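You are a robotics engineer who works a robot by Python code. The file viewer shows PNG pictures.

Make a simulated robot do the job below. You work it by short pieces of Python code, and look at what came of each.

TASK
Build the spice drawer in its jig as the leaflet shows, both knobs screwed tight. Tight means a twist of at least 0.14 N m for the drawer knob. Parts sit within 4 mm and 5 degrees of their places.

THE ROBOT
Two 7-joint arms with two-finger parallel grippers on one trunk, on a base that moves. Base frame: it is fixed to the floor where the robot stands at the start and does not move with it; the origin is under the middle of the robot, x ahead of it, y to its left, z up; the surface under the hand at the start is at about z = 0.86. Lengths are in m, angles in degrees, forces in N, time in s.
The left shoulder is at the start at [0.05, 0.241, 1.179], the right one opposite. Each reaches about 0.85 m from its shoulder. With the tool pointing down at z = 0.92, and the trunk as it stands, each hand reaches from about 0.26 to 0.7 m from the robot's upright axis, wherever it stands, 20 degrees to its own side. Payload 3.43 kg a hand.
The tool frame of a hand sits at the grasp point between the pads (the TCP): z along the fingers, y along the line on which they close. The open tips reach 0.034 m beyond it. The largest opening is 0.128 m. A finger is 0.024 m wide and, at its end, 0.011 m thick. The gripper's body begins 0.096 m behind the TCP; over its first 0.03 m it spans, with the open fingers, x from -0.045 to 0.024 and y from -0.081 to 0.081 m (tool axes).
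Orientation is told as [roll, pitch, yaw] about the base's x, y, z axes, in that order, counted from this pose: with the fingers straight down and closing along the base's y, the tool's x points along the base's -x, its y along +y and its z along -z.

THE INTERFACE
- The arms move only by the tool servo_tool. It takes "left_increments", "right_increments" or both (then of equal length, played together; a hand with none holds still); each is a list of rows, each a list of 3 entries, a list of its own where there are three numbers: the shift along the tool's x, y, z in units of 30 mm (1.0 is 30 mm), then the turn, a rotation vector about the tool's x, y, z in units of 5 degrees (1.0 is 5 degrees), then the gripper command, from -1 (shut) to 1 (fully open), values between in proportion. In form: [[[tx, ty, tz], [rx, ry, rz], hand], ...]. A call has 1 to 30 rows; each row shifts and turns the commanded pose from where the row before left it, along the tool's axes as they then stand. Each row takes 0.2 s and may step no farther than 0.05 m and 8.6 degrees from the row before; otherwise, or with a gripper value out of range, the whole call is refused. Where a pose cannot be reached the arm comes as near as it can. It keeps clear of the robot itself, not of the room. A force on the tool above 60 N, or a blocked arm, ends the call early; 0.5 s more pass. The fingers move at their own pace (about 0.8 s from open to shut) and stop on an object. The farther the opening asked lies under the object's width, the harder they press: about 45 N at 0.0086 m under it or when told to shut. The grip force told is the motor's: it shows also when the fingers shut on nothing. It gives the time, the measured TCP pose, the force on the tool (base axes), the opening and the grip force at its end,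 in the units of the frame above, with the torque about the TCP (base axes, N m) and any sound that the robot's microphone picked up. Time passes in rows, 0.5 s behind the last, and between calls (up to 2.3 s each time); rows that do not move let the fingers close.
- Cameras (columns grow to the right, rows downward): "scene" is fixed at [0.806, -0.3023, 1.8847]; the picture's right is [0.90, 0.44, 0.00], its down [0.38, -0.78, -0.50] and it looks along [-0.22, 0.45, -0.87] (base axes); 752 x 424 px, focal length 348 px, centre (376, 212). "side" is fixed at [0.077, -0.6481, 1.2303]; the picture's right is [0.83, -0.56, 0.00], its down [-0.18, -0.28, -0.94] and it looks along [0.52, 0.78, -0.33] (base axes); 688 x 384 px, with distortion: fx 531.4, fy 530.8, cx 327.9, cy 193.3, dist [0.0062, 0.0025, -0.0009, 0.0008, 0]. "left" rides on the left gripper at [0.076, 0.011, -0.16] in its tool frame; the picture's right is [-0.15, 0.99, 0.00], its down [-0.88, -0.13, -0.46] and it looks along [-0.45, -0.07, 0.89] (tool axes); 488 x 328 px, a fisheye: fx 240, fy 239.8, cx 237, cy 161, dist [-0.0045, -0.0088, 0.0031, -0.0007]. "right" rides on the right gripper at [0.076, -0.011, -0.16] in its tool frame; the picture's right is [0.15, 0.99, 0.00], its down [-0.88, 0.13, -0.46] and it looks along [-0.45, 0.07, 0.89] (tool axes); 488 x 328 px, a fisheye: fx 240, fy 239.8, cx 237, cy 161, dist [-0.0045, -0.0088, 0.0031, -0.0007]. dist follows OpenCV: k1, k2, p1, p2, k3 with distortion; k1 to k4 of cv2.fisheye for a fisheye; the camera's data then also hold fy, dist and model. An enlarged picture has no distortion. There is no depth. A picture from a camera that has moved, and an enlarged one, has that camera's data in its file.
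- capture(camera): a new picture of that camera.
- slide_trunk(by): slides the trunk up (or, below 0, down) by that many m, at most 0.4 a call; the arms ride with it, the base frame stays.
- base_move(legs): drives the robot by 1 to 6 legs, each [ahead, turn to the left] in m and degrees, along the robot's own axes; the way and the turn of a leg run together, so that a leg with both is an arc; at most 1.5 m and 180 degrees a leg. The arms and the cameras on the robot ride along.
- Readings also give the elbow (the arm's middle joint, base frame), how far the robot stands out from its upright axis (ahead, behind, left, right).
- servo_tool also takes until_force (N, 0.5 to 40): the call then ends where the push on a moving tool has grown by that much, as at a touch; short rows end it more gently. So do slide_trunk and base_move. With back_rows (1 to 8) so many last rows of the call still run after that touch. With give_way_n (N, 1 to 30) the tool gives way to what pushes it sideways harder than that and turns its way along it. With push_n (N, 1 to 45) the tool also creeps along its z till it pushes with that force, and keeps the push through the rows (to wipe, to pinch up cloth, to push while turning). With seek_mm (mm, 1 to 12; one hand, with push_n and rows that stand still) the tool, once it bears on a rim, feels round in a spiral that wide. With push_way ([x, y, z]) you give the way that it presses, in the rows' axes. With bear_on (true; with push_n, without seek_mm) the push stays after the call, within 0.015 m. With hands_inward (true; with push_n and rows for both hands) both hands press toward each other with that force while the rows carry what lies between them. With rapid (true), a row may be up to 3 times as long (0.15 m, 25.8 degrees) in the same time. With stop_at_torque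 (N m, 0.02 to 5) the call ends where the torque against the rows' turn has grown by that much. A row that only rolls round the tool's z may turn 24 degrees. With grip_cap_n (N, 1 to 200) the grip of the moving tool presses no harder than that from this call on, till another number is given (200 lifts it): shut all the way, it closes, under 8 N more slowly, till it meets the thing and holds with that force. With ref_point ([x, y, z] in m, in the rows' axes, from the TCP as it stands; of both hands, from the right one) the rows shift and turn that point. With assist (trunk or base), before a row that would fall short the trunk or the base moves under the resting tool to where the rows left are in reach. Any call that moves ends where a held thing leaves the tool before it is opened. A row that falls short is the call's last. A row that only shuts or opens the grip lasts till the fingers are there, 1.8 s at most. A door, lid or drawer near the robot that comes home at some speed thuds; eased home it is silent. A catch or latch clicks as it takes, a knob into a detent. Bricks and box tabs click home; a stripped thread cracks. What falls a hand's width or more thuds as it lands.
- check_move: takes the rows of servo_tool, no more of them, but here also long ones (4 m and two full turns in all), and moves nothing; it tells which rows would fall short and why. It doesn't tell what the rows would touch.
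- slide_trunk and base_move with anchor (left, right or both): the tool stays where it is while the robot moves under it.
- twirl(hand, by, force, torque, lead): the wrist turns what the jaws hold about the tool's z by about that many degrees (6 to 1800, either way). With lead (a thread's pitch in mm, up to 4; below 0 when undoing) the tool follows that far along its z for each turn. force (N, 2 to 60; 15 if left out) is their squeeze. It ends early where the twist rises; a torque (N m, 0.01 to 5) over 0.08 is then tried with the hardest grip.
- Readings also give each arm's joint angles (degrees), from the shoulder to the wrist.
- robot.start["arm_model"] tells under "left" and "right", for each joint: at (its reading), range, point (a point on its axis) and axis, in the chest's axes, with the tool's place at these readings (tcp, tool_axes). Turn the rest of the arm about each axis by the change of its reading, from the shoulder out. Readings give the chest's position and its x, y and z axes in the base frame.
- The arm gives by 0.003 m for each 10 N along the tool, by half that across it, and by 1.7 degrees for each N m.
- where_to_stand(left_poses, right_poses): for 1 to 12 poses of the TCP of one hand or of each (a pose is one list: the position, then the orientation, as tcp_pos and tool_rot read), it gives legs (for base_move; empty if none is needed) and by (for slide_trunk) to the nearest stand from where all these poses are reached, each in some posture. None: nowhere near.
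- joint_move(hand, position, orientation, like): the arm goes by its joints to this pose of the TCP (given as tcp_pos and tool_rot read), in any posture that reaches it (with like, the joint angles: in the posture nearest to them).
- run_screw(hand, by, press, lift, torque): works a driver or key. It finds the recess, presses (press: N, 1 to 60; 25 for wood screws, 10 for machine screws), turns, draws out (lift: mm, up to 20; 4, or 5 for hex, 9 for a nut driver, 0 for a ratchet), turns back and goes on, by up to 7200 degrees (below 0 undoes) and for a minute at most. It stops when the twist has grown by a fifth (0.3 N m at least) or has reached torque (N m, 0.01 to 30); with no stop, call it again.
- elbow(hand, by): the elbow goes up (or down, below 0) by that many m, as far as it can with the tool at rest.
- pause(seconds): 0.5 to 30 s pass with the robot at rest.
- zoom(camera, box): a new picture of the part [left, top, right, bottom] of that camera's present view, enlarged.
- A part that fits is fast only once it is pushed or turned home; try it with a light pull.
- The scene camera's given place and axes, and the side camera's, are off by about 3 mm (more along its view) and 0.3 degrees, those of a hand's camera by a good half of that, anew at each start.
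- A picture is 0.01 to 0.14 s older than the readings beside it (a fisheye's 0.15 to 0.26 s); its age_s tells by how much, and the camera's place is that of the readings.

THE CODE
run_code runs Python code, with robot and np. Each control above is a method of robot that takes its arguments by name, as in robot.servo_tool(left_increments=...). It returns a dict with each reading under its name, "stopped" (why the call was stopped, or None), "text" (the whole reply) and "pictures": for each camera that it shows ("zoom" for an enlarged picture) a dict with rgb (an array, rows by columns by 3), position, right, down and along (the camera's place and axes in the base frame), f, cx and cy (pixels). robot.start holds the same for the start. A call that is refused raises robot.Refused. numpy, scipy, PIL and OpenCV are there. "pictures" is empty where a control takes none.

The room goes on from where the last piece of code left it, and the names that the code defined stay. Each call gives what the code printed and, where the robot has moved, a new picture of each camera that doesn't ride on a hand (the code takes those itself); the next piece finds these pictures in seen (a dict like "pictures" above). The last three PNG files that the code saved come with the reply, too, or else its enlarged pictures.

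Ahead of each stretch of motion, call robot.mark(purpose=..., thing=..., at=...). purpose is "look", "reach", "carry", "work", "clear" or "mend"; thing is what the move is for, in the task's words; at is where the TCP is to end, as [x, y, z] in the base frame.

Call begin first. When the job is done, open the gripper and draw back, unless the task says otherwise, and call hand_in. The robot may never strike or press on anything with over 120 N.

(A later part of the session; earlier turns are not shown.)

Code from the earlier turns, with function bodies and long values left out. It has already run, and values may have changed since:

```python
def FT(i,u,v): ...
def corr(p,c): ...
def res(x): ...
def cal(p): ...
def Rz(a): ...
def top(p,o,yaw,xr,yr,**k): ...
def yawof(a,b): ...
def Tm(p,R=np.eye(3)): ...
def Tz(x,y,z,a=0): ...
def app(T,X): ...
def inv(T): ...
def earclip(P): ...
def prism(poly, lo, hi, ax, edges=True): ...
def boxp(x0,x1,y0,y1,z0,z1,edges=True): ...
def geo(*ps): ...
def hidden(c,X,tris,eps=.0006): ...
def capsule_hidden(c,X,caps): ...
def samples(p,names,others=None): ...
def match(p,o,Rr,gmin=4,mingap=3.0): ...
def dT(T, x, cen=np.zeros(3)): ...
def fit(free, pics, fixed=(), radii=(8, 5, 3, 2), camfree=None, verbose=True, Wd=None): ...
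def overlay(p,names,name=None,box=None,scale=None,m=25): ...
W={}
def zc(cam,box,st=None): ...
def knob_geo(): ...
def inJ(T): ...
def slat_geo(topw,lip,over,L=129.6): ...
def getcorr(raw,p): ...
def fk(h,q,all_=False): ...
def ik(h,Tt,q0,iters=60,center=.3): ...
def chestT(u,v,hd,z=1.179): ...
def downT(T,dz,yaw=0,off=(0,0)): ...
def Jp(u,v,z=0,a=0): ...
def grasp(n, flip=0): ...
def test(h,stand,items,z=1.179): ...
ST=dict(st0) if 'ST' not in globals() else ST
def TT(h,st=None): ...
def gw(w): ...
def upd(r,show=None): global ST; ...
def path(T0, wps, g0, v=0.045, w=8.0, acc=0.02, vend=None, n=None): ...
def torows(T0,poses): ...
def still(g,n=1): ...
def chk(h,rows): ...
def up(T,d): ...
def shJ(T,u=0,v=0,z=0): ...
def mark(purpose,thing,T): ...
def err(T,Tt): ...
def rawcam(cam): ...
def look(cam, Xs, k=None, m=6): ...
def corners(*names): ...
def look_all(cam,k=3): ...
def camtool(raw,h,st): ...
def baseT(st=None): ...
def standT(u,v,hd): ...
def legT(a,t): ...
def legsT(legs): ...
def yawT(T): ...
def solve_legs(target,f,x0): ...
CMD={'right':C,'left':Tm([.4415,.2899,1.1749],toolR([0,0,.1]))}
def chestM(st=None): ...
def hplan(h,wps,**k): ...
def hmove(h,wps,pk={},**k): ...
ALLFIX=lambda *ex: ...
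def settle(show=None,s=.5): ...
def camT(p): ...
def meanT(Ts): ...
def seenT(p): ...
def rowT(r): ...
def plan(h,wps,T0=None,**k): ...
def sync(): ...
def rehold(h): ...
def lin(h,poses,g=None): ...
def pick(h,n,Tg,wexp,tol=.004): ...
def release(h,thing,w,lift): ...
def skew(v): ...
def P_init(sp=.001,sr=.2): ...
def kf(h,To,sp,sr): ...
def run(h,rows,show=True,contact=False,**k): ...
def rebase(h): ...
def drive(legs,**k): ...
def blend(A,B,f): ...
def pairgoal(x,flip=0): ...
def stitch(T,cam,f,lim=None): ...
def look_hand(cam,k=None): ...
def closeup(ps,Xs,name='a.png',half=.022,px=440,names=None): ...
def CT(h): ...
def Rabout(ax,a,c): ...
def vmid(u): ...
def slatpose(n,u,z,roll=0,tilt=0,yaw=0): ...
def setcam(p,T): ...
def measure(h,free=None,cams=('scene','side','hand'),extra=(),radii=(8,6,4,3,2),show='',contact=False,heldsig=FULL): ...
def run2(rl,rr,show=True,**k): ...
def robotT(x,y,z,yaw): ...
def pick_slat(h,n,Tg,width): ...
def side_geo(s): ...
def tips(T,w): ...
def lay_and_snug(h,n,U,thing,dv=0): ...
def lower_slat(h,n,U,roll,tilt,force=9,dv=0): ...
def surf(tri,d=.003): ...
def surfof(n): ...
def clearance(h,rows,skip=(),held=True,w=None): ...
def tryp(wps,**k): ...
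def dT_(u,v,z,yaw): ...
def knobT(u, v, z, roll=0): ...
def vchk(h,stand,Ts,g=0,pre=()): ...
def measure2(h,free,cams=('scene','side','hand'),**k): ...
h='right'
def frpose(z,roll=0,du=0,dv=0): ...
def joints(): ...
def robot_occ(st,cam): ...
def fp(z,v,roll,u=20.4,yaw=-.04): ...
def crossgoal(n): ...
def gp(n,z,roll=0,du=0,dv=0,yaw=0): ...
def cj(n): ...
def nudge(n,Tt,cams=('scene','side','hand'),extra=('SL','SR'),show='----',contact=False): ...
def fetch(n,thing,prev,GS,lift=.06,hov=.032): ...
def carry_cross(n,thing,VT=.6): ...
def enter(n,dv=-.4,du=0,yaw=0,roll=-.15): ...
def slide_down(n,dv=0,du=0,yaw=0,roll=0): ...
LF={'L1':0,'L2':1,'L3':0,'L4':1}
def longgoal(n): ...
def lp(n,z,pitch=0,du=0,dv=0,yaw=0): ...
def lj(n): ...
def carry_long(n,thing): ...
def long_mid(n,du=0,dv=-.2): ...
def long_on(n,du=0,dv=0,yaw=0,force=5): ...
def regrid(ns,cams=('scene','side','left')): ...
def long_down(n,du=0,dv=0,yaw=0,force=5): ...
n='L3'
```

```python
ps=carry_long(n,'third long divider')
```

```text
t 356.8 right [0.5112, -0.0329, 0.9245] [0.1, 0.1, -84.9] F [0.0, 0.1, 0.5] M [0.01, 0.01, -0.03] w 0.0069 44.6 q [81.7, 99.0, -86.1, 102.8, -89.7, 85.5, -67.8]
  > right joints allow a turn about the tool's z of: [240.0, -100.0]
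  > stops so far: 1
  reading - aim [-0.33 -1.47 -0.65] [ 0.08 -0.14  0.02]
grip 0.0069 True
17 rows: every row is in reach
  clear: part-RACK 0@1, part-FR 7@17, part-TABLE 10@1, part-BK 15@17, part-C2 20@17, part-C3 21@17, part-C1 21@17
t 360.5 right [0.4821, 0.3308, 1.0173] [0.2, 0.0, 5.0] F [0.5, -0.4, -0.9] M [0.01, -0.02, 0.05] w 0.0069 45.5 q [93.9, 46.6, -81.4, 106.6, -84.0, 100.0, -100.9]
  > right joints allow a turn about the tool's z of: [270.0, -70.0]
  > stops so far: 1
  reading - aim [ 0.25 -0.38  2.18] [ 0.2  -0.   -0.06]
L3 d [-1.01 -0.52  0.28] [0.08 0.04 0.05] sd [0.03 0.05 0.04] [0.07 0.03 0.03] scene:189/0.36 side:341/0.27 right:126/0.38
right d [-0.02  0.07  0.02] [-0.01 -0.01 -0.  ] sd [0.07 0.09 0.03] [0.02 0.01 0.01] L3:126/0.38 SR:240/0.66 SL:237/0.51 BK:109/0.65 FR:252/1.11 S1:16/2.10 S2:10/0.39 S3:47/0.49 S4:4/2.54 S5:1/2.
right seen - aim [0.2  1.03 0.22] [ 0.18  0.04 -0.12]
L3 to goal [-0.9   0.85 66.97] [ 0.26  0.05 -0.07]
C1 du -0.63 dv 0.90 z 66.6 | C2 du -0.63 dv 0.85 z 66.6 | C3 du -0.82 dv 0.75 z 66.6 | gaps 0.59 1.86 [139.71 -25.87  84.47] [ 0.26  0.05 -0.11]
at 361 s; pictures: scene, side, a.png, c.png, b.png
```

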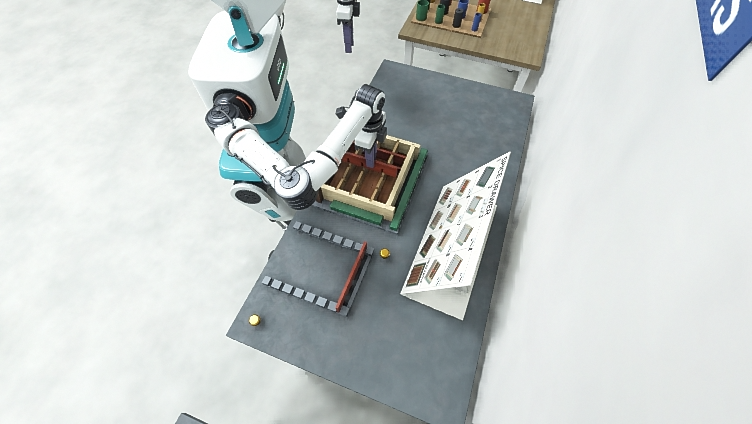

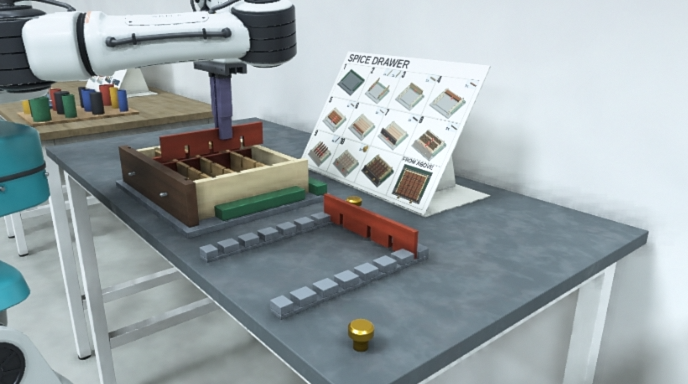

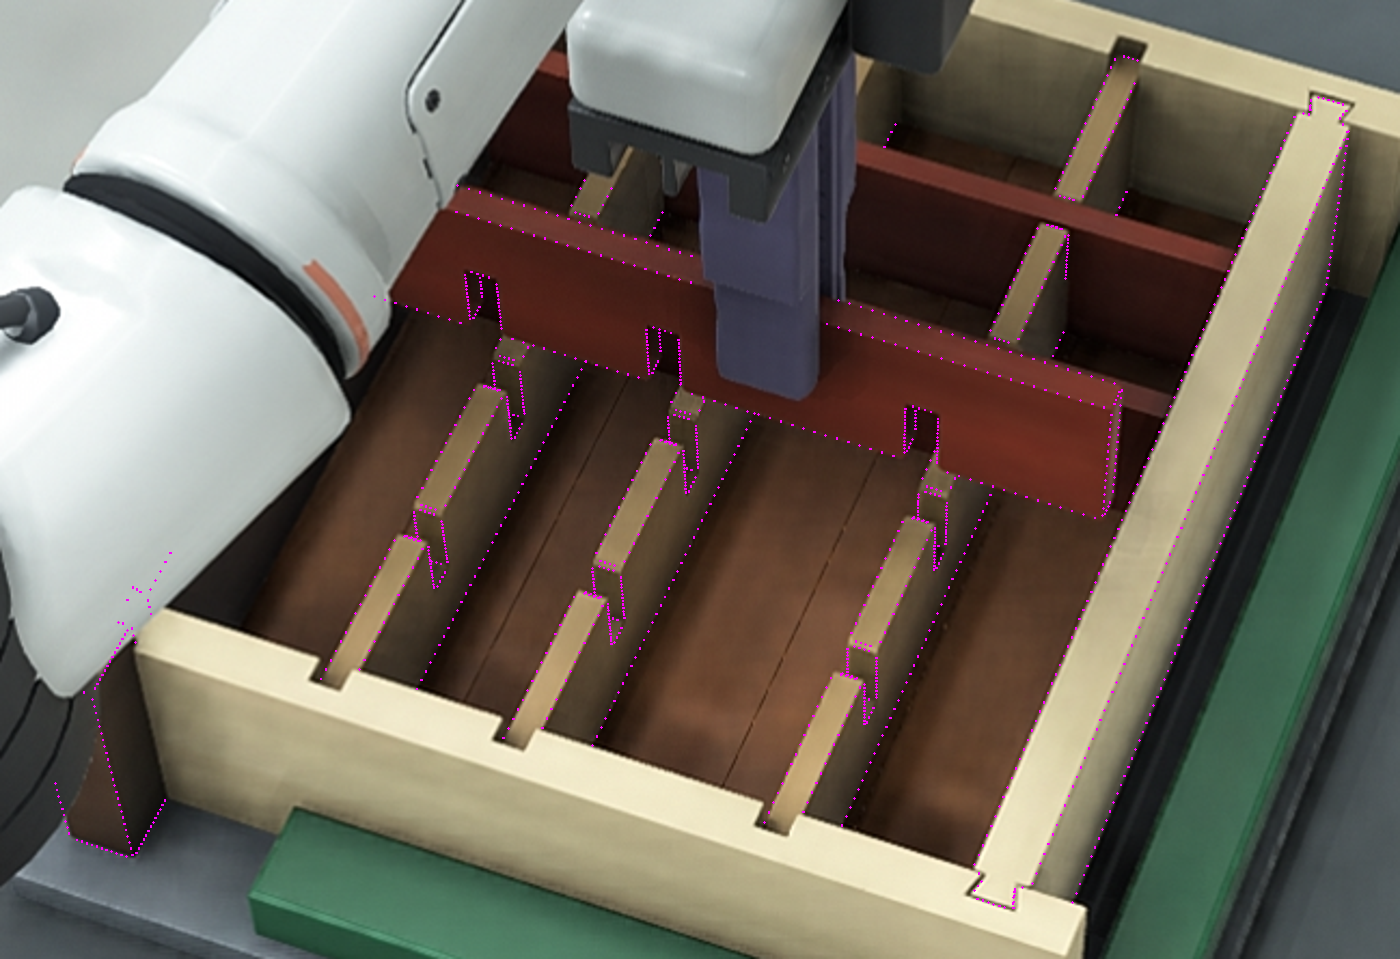

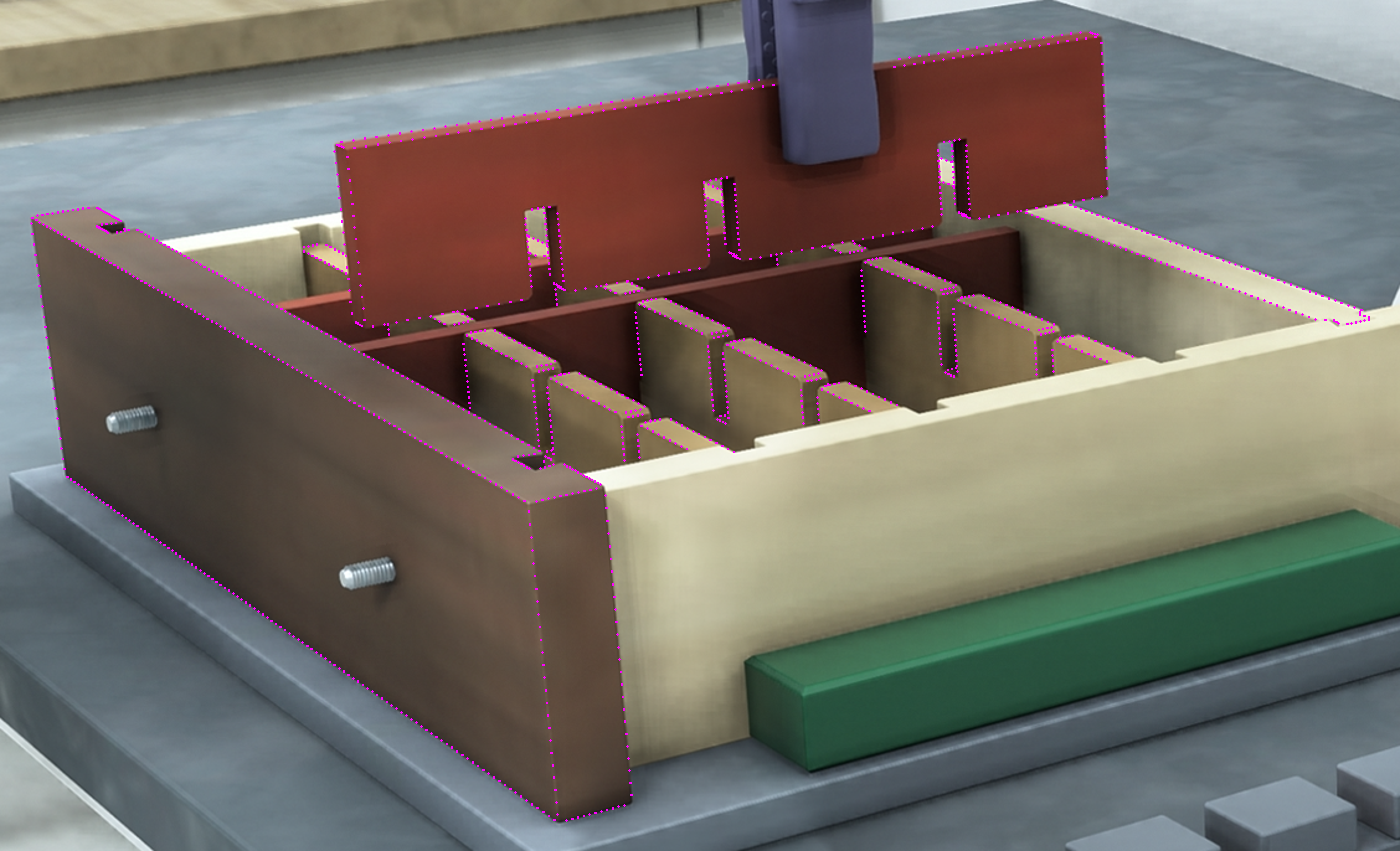

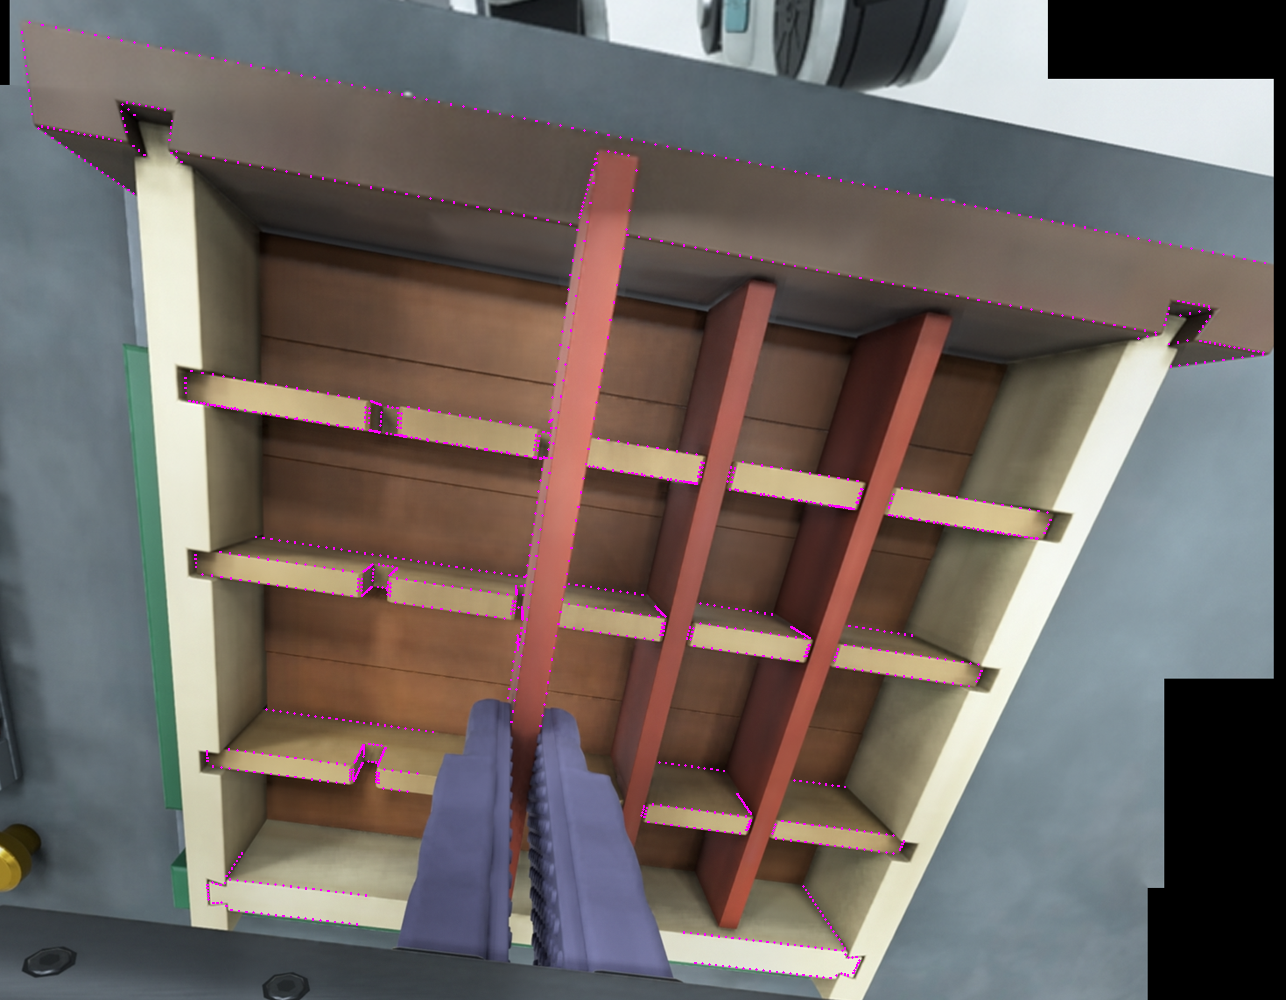

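```python
o=long_mid(n,du=0,dv=-.1)
```

```text
t 363.7 right [0.4831, 0.3301, 0.9746] [-0.3, -0.1, 4.9] F [-0.1, 0.7, -0.8] M [0.01, -0.01, -0.02] w 0.0069 44.9 q [89.7, 47.2, -83.6, 107.8, -88.5, 96.2, -100.9]
  > right joints allow a turn about the tool's z of: [270.0, -70.0]
  > stops so far: 1
  reading - aim [ 0.3  -0.57  0.46] [-0.06 -0.05 -0.23]
L3 d [-0.07 -1.1  -0.16] [-0.12 -0.02  0.16] sd [0.05 0.06 0.05] [0.08 0.04 0.04] scene:145/0.20 side:168/0.24 right:119/0.33
right d [-0.03  0.04  0.02] [-0.01 -0.01 -0.  ] sd [0.07 0.07 0.03] [0.02 0.01 0.01] L3:119/0.33 SR:218/0.75 SL:194/0.67 BK:30/1.45 FR:169/1.43 S1:16/2.36 S2:4/0.69 S3:41/0.22 S6:48/1.95 C1:108/0
right seen - aim [0.13 0.56 0.61] [-0.05 -0.11 -0.2 ]
L3 to goal [ 0.08 -0.59 25.92] [-0.18 -0.13 -0.04]
[0.39, 0.23, -0.67] [-0.02, -0.01, 0.02]
C1 du 0.18 dv -0.55 z 25.4 | C2 du 0.04 dv -0.57 z 25.5 | C3 du -0.05 dv -0.64 z 25.7 | gaps 1.56 0.89 [140.68 -27.32  43.42] [-0.18 -0.13 -0.08]
at 364 s; pictures: scene, side, a.png, b.png
```

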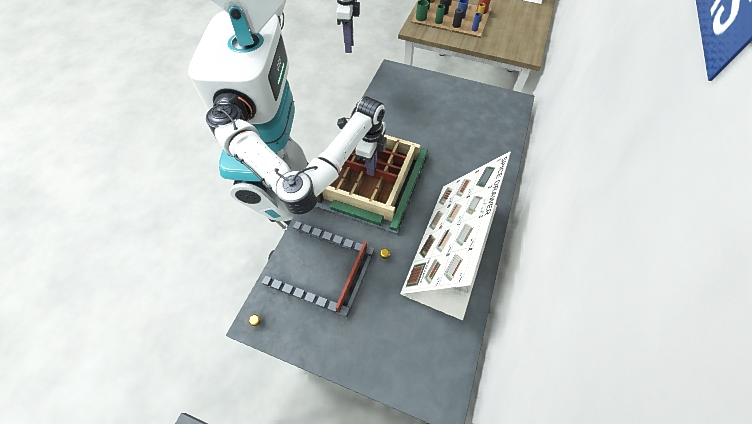

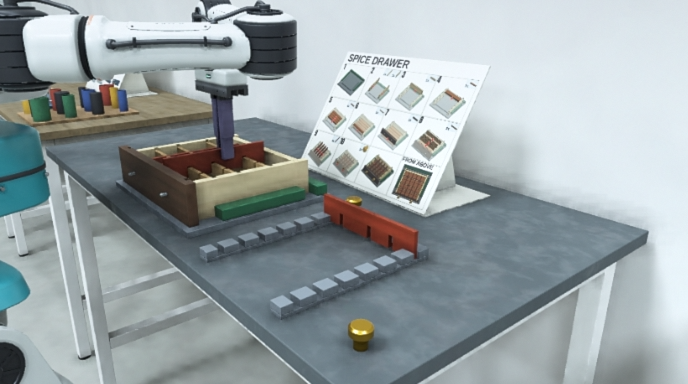

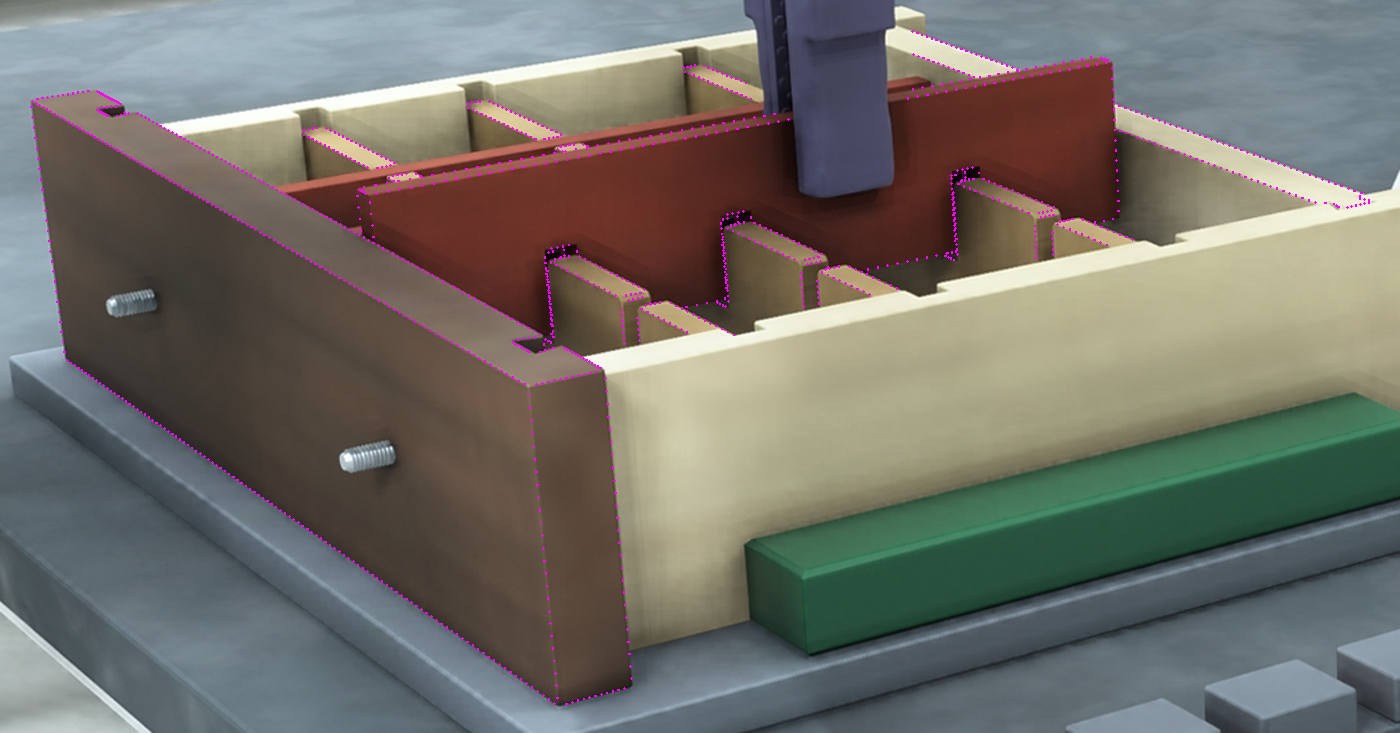

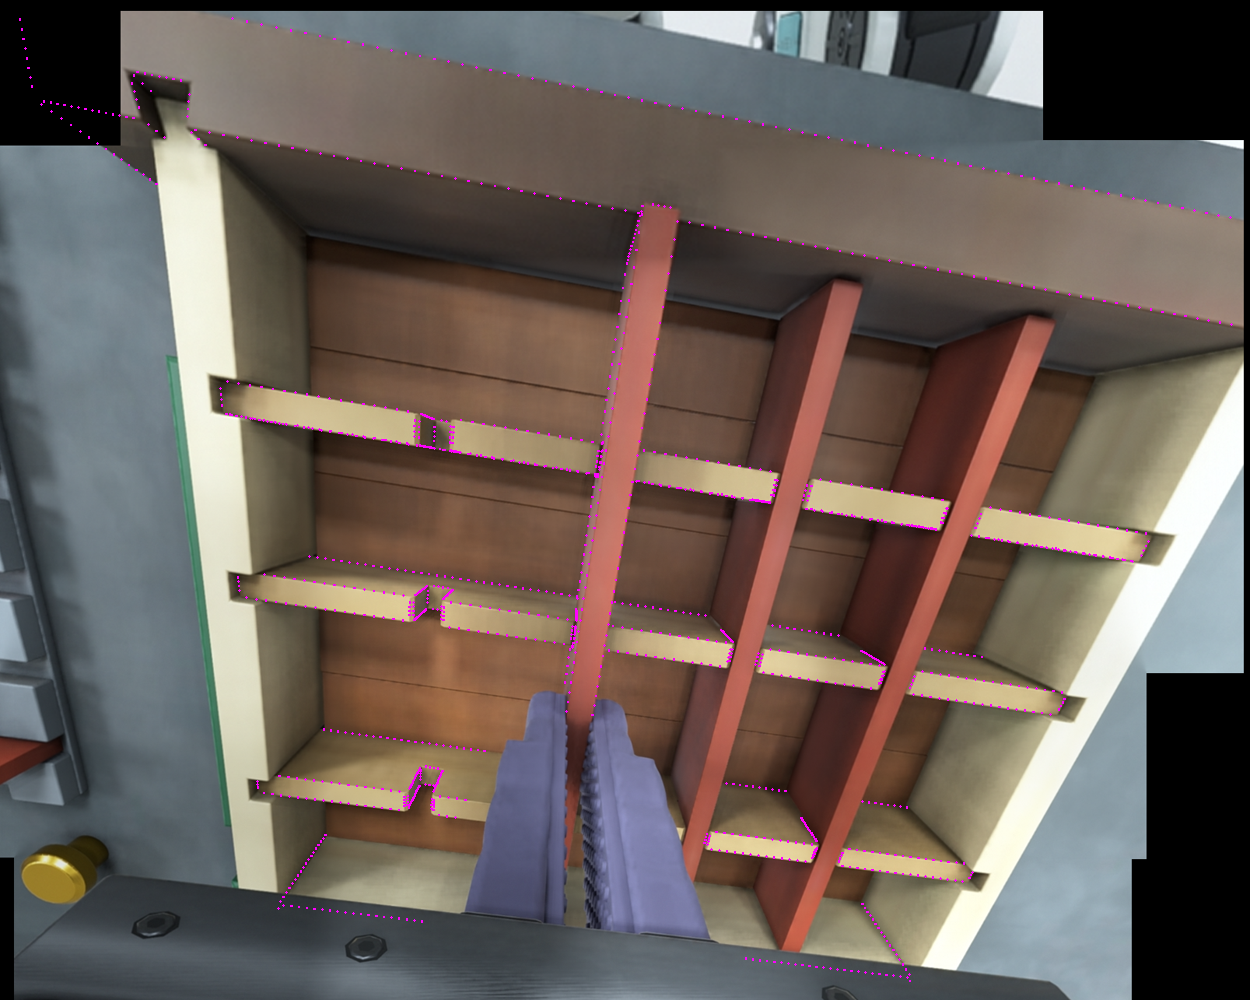

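```python
o=long_down(n,du=0,dv=.1)
```

```text
t 367.6 right [0.483, 0.3316, 0.9494] [-0.2, 0.0, 5.0] F [-0.1, -0.9, 0.2] M [-0.01, 0.02, 0.02] w 0.0069 44.5 q [87.0, 47.1, -84.8, 107.8, -91.1, 93.6, -101.1]
STOPPED stopped in row 14 (right hand): the force on the tool changed by as much as was asked; the commanded pose now lies on the row's line, as far along as the tool got
  > right joints allow a turn about the tool's z of: [270.0, -70.0]
  > stops so far: 1
  > stopped in row 14 (right hand): the force on the tool changed by as much as was asked; the commanded pose now lies on the row's line, as far along as the tool got
  reading - aim [0.27 0.4  0.  ] [-0.14 -0.09 -0.18]
(array([140.6 , -26.62,  18.73]), array([ 0.  ,  0.  , -0.03]))
L3 d [-0.12 -0.29 -0.19] [0.21 0.39 0.42] sd [0.06 0.07 0.06] [0.09 0.05 0.04] scene:107/0.45 side:110/0.35 right:119/0.75
right d [-0.27 -0.17  0.04] [ 0.04 -0.05  0.  ] sd [0.07 0.08 0.03] [0.02 0.02 0.01] L3:119/0.75 SR:177/1.36 SL:137/1.12 BK:13/1.08 FR:93/1.08 S1:16/2.25 S2:2/0.36 S3:34/0.85 S4:3/1.50 S5:3/1.89 
right seen - aim [ 0.31  0.7  -0.34] [ 0.16 -0.27 -0.12]
L3 to goal [0.4  0.82 0.66] [0.37 0.13 0.28]
[-0.1, 0.06, 0.17] [0.0, 0.06, 0.01]
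C1 du 0.39 dv 0.53 z 0.4 | C2 du 0.17 dv 0.80 z 0.3 | C3 du 0.14 dv 1.11 z 0.2 | gaps 1.89 0.57 [141.01 -25.91  18.16] [0.37 0.13 0.24]
at 368 s; pictures: scene, side, a.png, b.png
```

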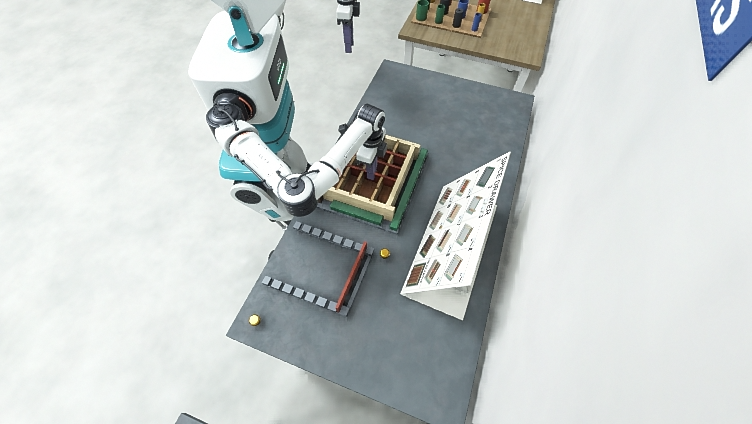

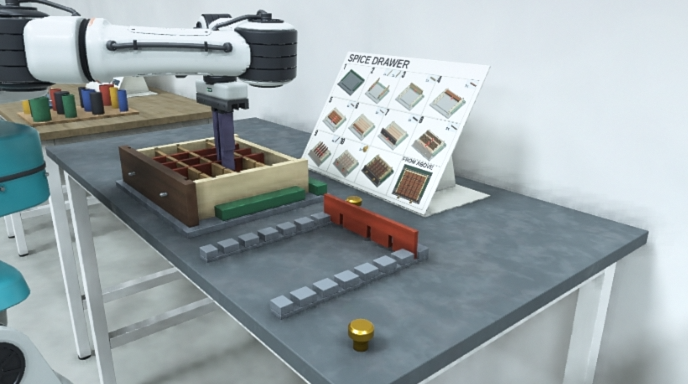

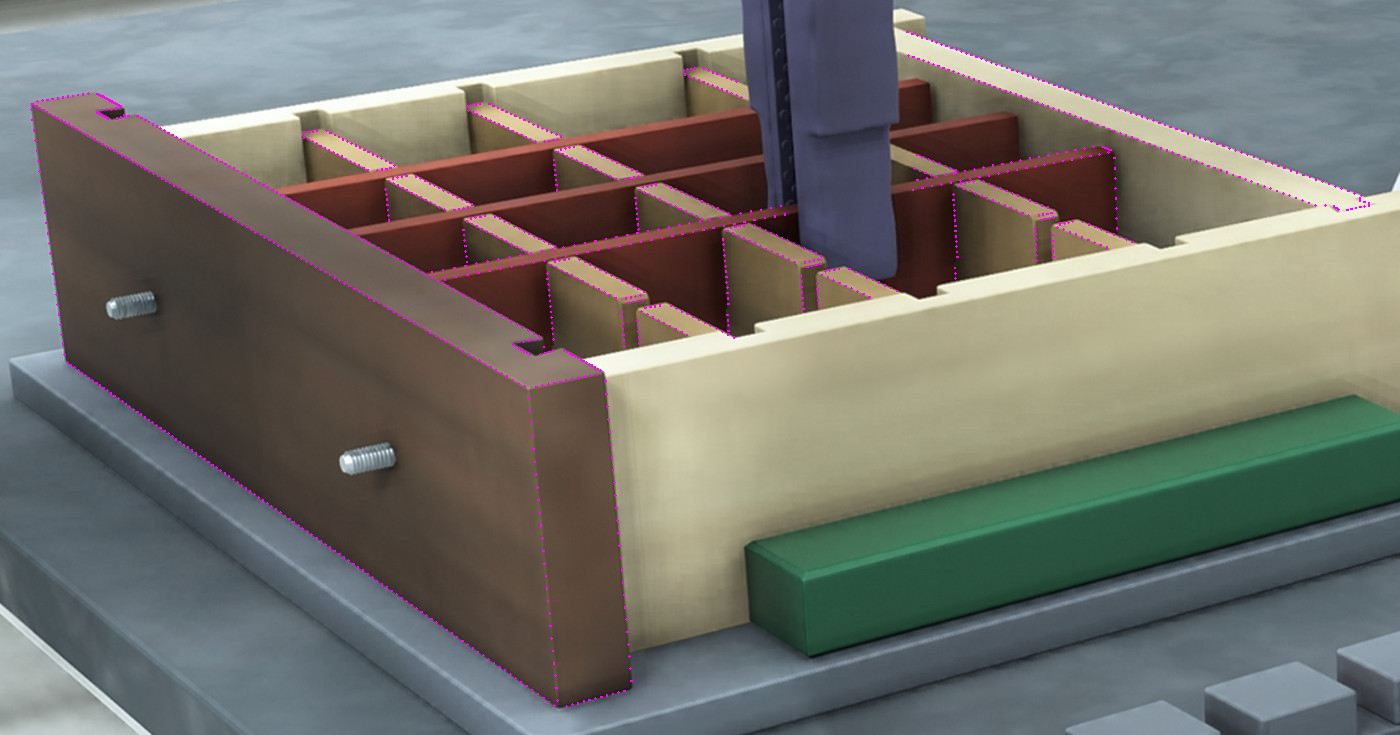

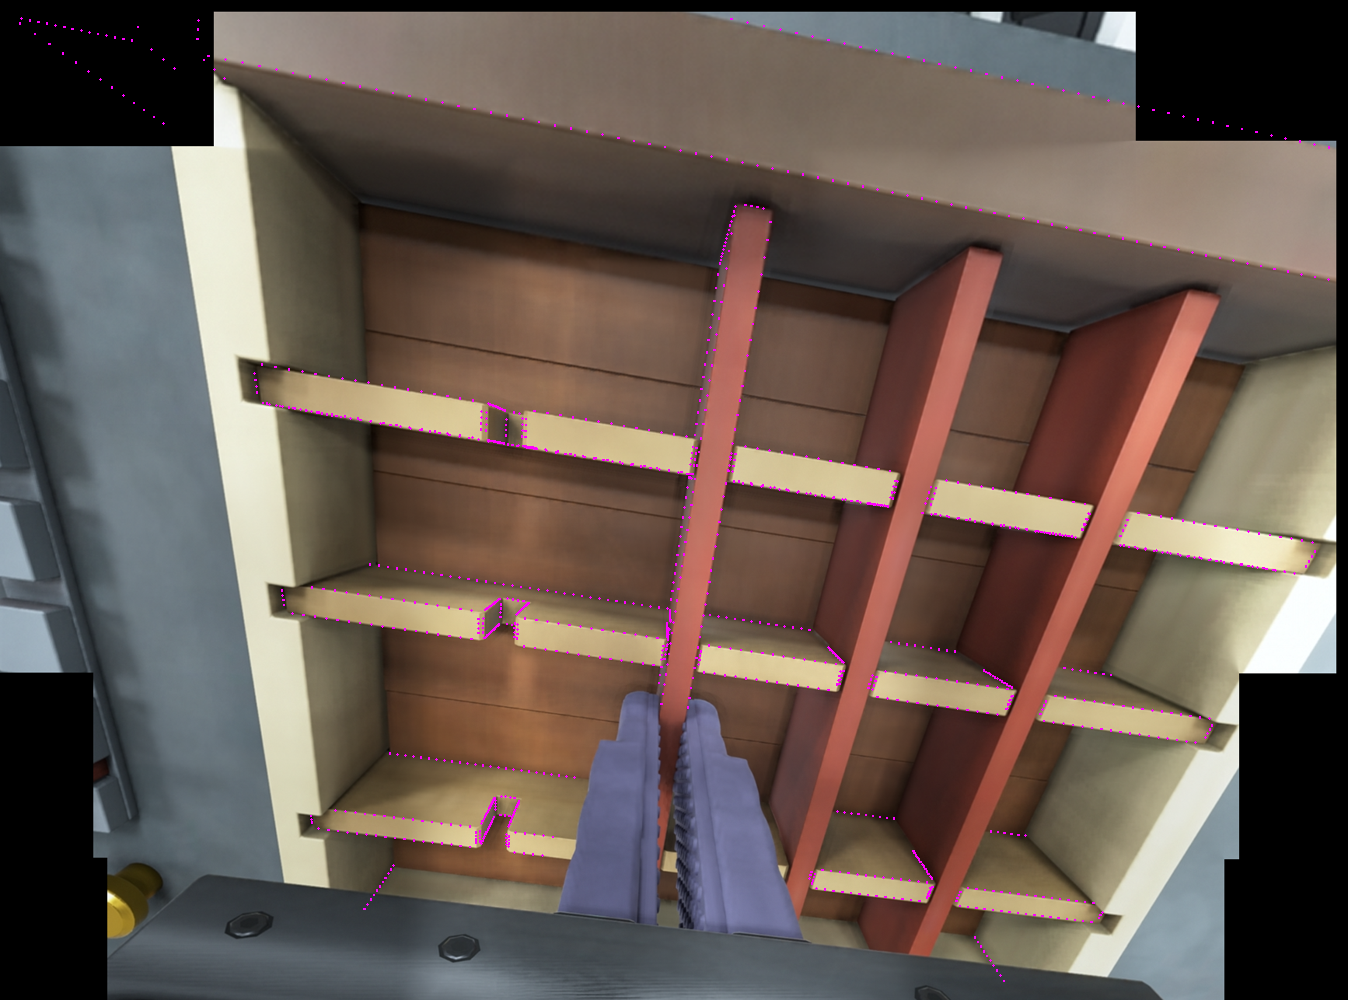

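```python
n='L4';print(inJ(W[n]@grasp(n,LF[n])))
if fetch(n,'fourth long divider','third long divider',grasp(n,LF[n]),lift=.065):
    print(err(CMD[h],W[n]@grasp(n,LF[n])));ps=regrid(['L1','L2','L3'])
```

```text
(array([ 232.05, -350.48,   53.48]), array([180.  ,   0.  ,  89.98]))
16 rows: every row is in reach
  clear: finger-L3 5@1, finger-L4 13@16, finger-C2 15@1, finger-C3 23@1, finger-L2 25@1, finger-S1 29@1, finger-S2 29@1
t 372.5 right [0.5825, 0.0146, 0.957] [-0.4, 0.0, -84.7] F [0.0, -0.2, -0.6] M [0.0, 0.01, 0.02] w 0.0197 0.1 q [82.8, 83.2, -79.4, 89.0, -90.7, 93.6, -66.2]
  > right joints allow a turn about the tool's z of: [230.0, -100.0]
  > stops so far: 1
  reading - aim [ 0.77 -0.52 -0.02] [-0.    0.4   0.23]
L4 d [-0.01  0.    0.08] [ 0.03 -0.09  0.02] sd [0.05 0.05 0.04] [0.03 0.08 0.02] scene:212/0.32 side:301/0.38 right:119/0.32
right d [-0.34 -0.09 -0.04] [ 0.03 -0.07 -0.03] sd [0.27 0.26 0.36] [0.08 0.06 0.04] L4:119/0.32 JIG:172/1.69
right seen - aim [ 1.14 -0.92 -0.28] [-0.01  0.13  0.21]
L4 to goal [  91.53 -292.48  -23.24] [-0.05 -0.09 90.  ]
(array([ 232.03, -370.48,   -6.14]), array([-0.09, -0.02, 90.  ]))
(array([ 0.28, -0.05, 31.74]), array([-0.02,  0.11, -0.01]))
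C1 d [-0.03  0.74 -0.01] [ 0.    0.01 -0.01] sd [0.13 0.12 0.04] [0.   0.17 0.03] scene:217/0.37 side:176/0.29 left:14/0.15
C2 d [-0.05  0.81 -0.01] [ 0.    0.03 -0.  ] sd [0.13 0.1  0.04] [0.   0.17 0.02] scene:194/0.48 side:182/0.27 left:35/0.21
C3 d [-0.08  0.79 -0.01] [ 0.    0.02 -0.  ] sd [0.12 0.11 0.04] [0.   0.16 0.03] scene:137/0.19 side:184/0.28 left:14/0.22
FR d [0.01 0.01 0.  ] [0. 0. 0.] sd [0.03 0.06 0.  ] [0.   0.   0.01] scene:357/0.39 side:472/0.44 left:129/0.47
L1 d [-0.03  0.03  0.06] [-0.36  0.    0.04] sd [0.12 0.16 0.06] [0.21 0.   0.07] scene:149/0.16 side:114/0.16 left:49/0.18
L2 d [-0.05  0.42  0.13] [-0.87  0.    0.01] sd [0.13 0.18 0.07] [0.24 0.   0.07] scene:152/0.22 side:114/0.19
L3 d [-0.1   0.23 -0.19] [-0.09  0.   -0.16] sd [0.1  0.13 0.07] [0.19 0.   0.06] scene:166/0.18 side:121/0.32
left d [-0.2  -0.06 -0.11] [-0.   -0.03  0.02] sd [0.42 0.39 0.33] [0.04 0.05 0.04] C1:14/0.15 C2:35/0.21 C3:14/0.22 FR:129/0.47 L1:49/0.18 SL:108/0.34 JIG:409/0.87
left seen - aim [ 0.26  0.1  -0.07] [-0.02 -0.04 -0.06]
C1 to goal [ 0.38 -0.85  0.38] [-0.02 -0.23 -0.  ]
C2 to goal [ 0.41 -0.55  0.36] [-0.04 -0.41 -0.03]
C3 to goal [0.49 0.2  0.32] [-0.02 -0.26 -0.01]
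FR to goal [0.47 0.52 0.  ] [ 0.    0.   -0.01]
L1 to goal [ 0.23 -0.8   0.38] [-0.25  0.02  0.33]
L2 to goal [-0.05 -0.31  0.51] [-0.94  0.09  0.02]
L3 to goal [0.32 1.06 0.46] [0.27 0.14 0.11]
C1 [80.68  0.05 17.88] [-0.02 -0.23 -0.07]
C2 [130.89   0.06  17.86] [-0.04 -0.41 -0.07]
C3 [200.88   0.03  17.82] [-0.02 -0.26 -0.05]
FR [20.94  0.29  0.1 ] [ 0.    0.   -0.03]
L1 [140.61  77.91  17.88] [-0.25  0.02 -0.07]
L2 [140.56  25.62  18.01] [-0.94  0.09  0.  ]
L3 [140.93 -25.67  17.96] [0.27 0.14 0.08]
at 373 s; pictures: scene, side, a.png, b.png, c.png
```

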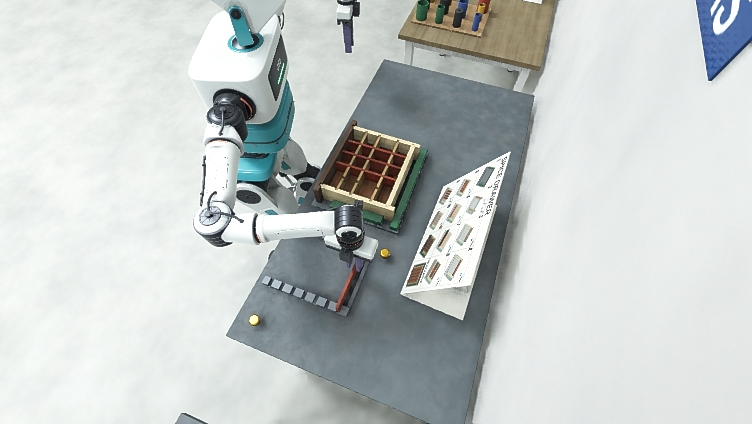

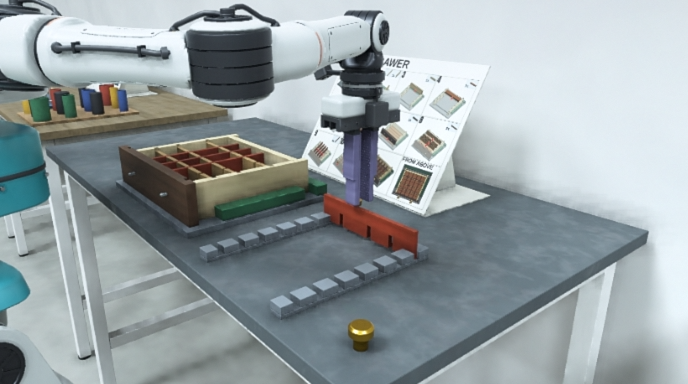

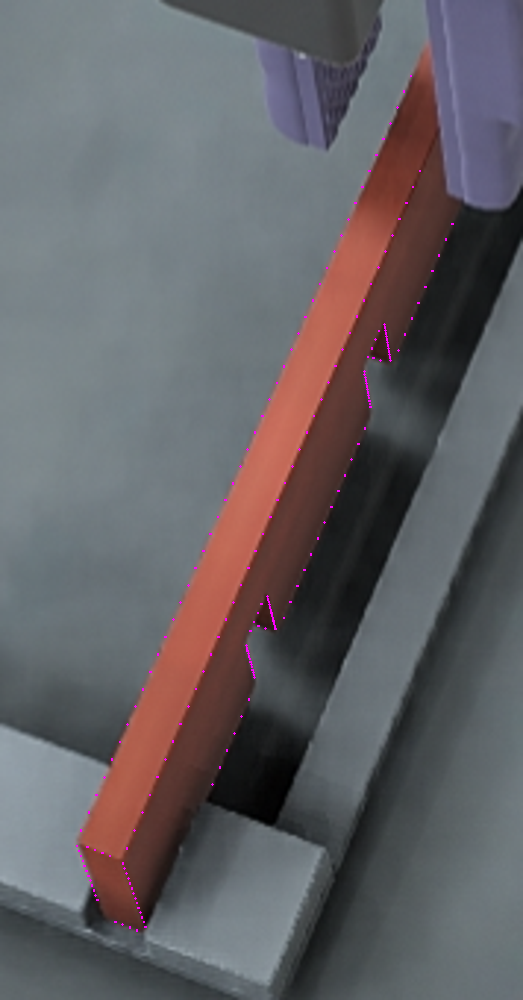

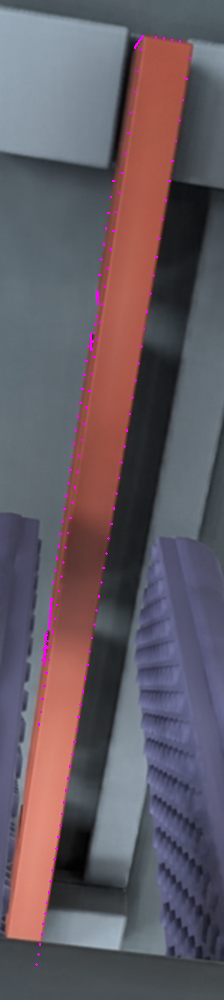

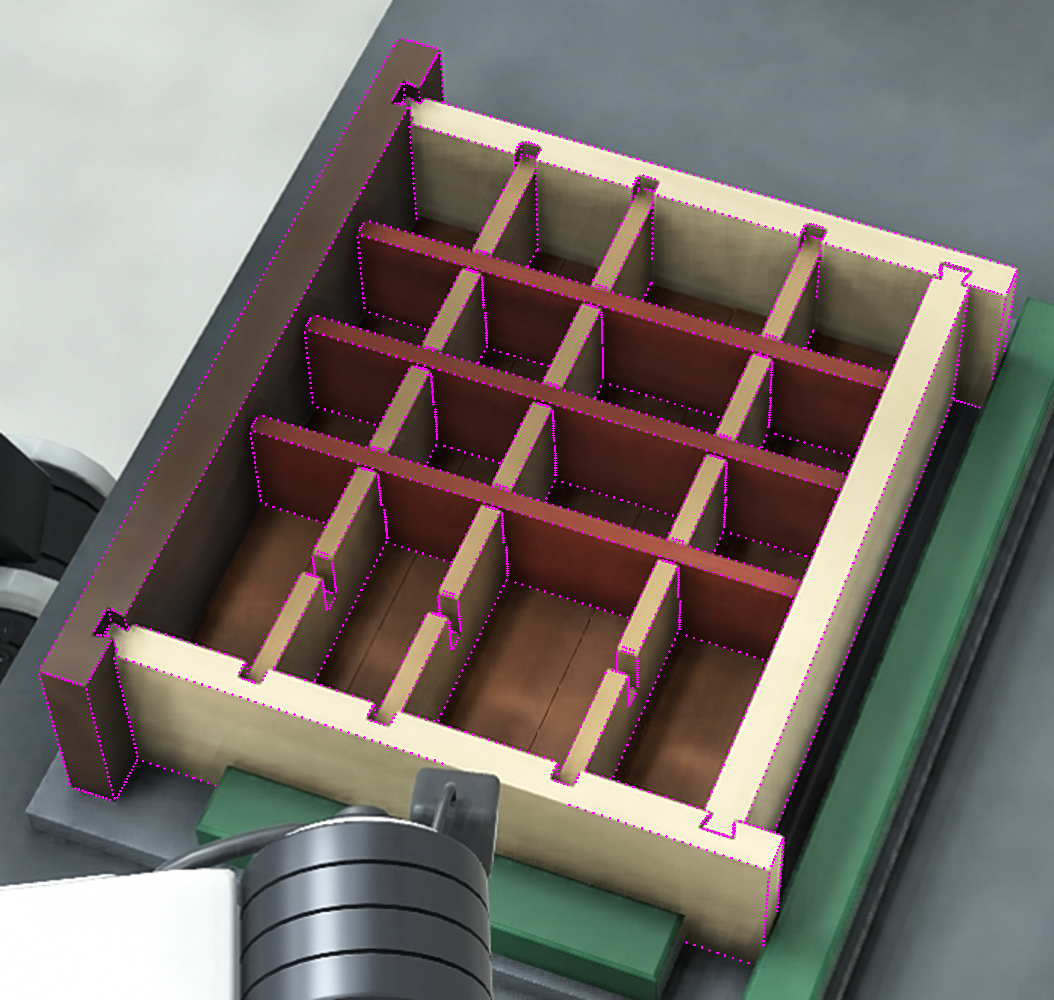

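```python
ps=carry_long(n,'fourth long divider')
```

```text
t 374.9 right [0.5812, 0.0146, 0.924] [0.1, 0.2, -85.0] F [0.2, 0.3, -0.1] M [0.01, 0.0, -0.02] w 0.0069 45.1 q [79.1, 83.6, -81.1, 89.7, -91.1, 88.0, -65.7]
  > right joints allow a turn about the tool's z of: [230.0, -100.0]
  > stops so far: 1
  reading - aim [-0.41 -0.38 -1.1 ] [ 0.18 -0.01 -0.1 ]
grip 0.0069 True
17 rows: every row is in reach
  clear: part-RACK 0@1, part-FR 7@17, part-TABLE 10@1, part-BK 15@17, part-C2 20@17, part-C3 21@17, part-C1 21@17
t 378.7 right [0.4875, 0.2814, 1.0141] [0.0, -0.1, -175.1] F [0.1, 0.0, -0.6] M [-0.01, 0.0, -0.02] w 0.0069 45.3 q [93.6, 55.5, -80.9, 110.6, -83.7, 100.5, 74.3]
  > right joints allow a turn about the tool's z of: [100.0, -240.0]
  > stops so far: 1
  reading - aim [ 1.34  1.11 -0.94] [-0.    0.1  -0.18]
L4 d [0.08 0.29 0.6 ] [-0.05  0.21  0.07] sd [0.03 0.06 0.04] [0.1  0.03 0.03] scene:227/0.37 side:332/0.30 right:66/0.53
right d [ 0.06 -0.05 -0.  ] [0.01 0.01 0.01] sd [0.09 0.08 0.05] [0.02 0.02 0.01] L4:66/0.53 SR:190/0.63 SL:243/0.57 BK:191/0.89 FR:3/0.67 S1:12/2.31 S2:15/1.24 S3:17/0.36 S4:1/2.11 S5:1/2.56 
right seen - aim [-0.3   1.11 -0.34] [ 0.02  0.07 -0.07]
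L4 to goal [-0.31  1.46 66.79] [-0.02  0.28 -0.  ]
C1 du -0.06 dv 1.46 z 66.7 | C2 du -0.06 dv 1.43 z 66.4 | C3 du -0.24 dv 1.46 z 66.1 | gaps 1.16 1.31 [140.26 -76.48  84.29] [-0.02  0.28 -0.01]
at 379 s; pictures: scene, side, a.png, c.png, b.png
```

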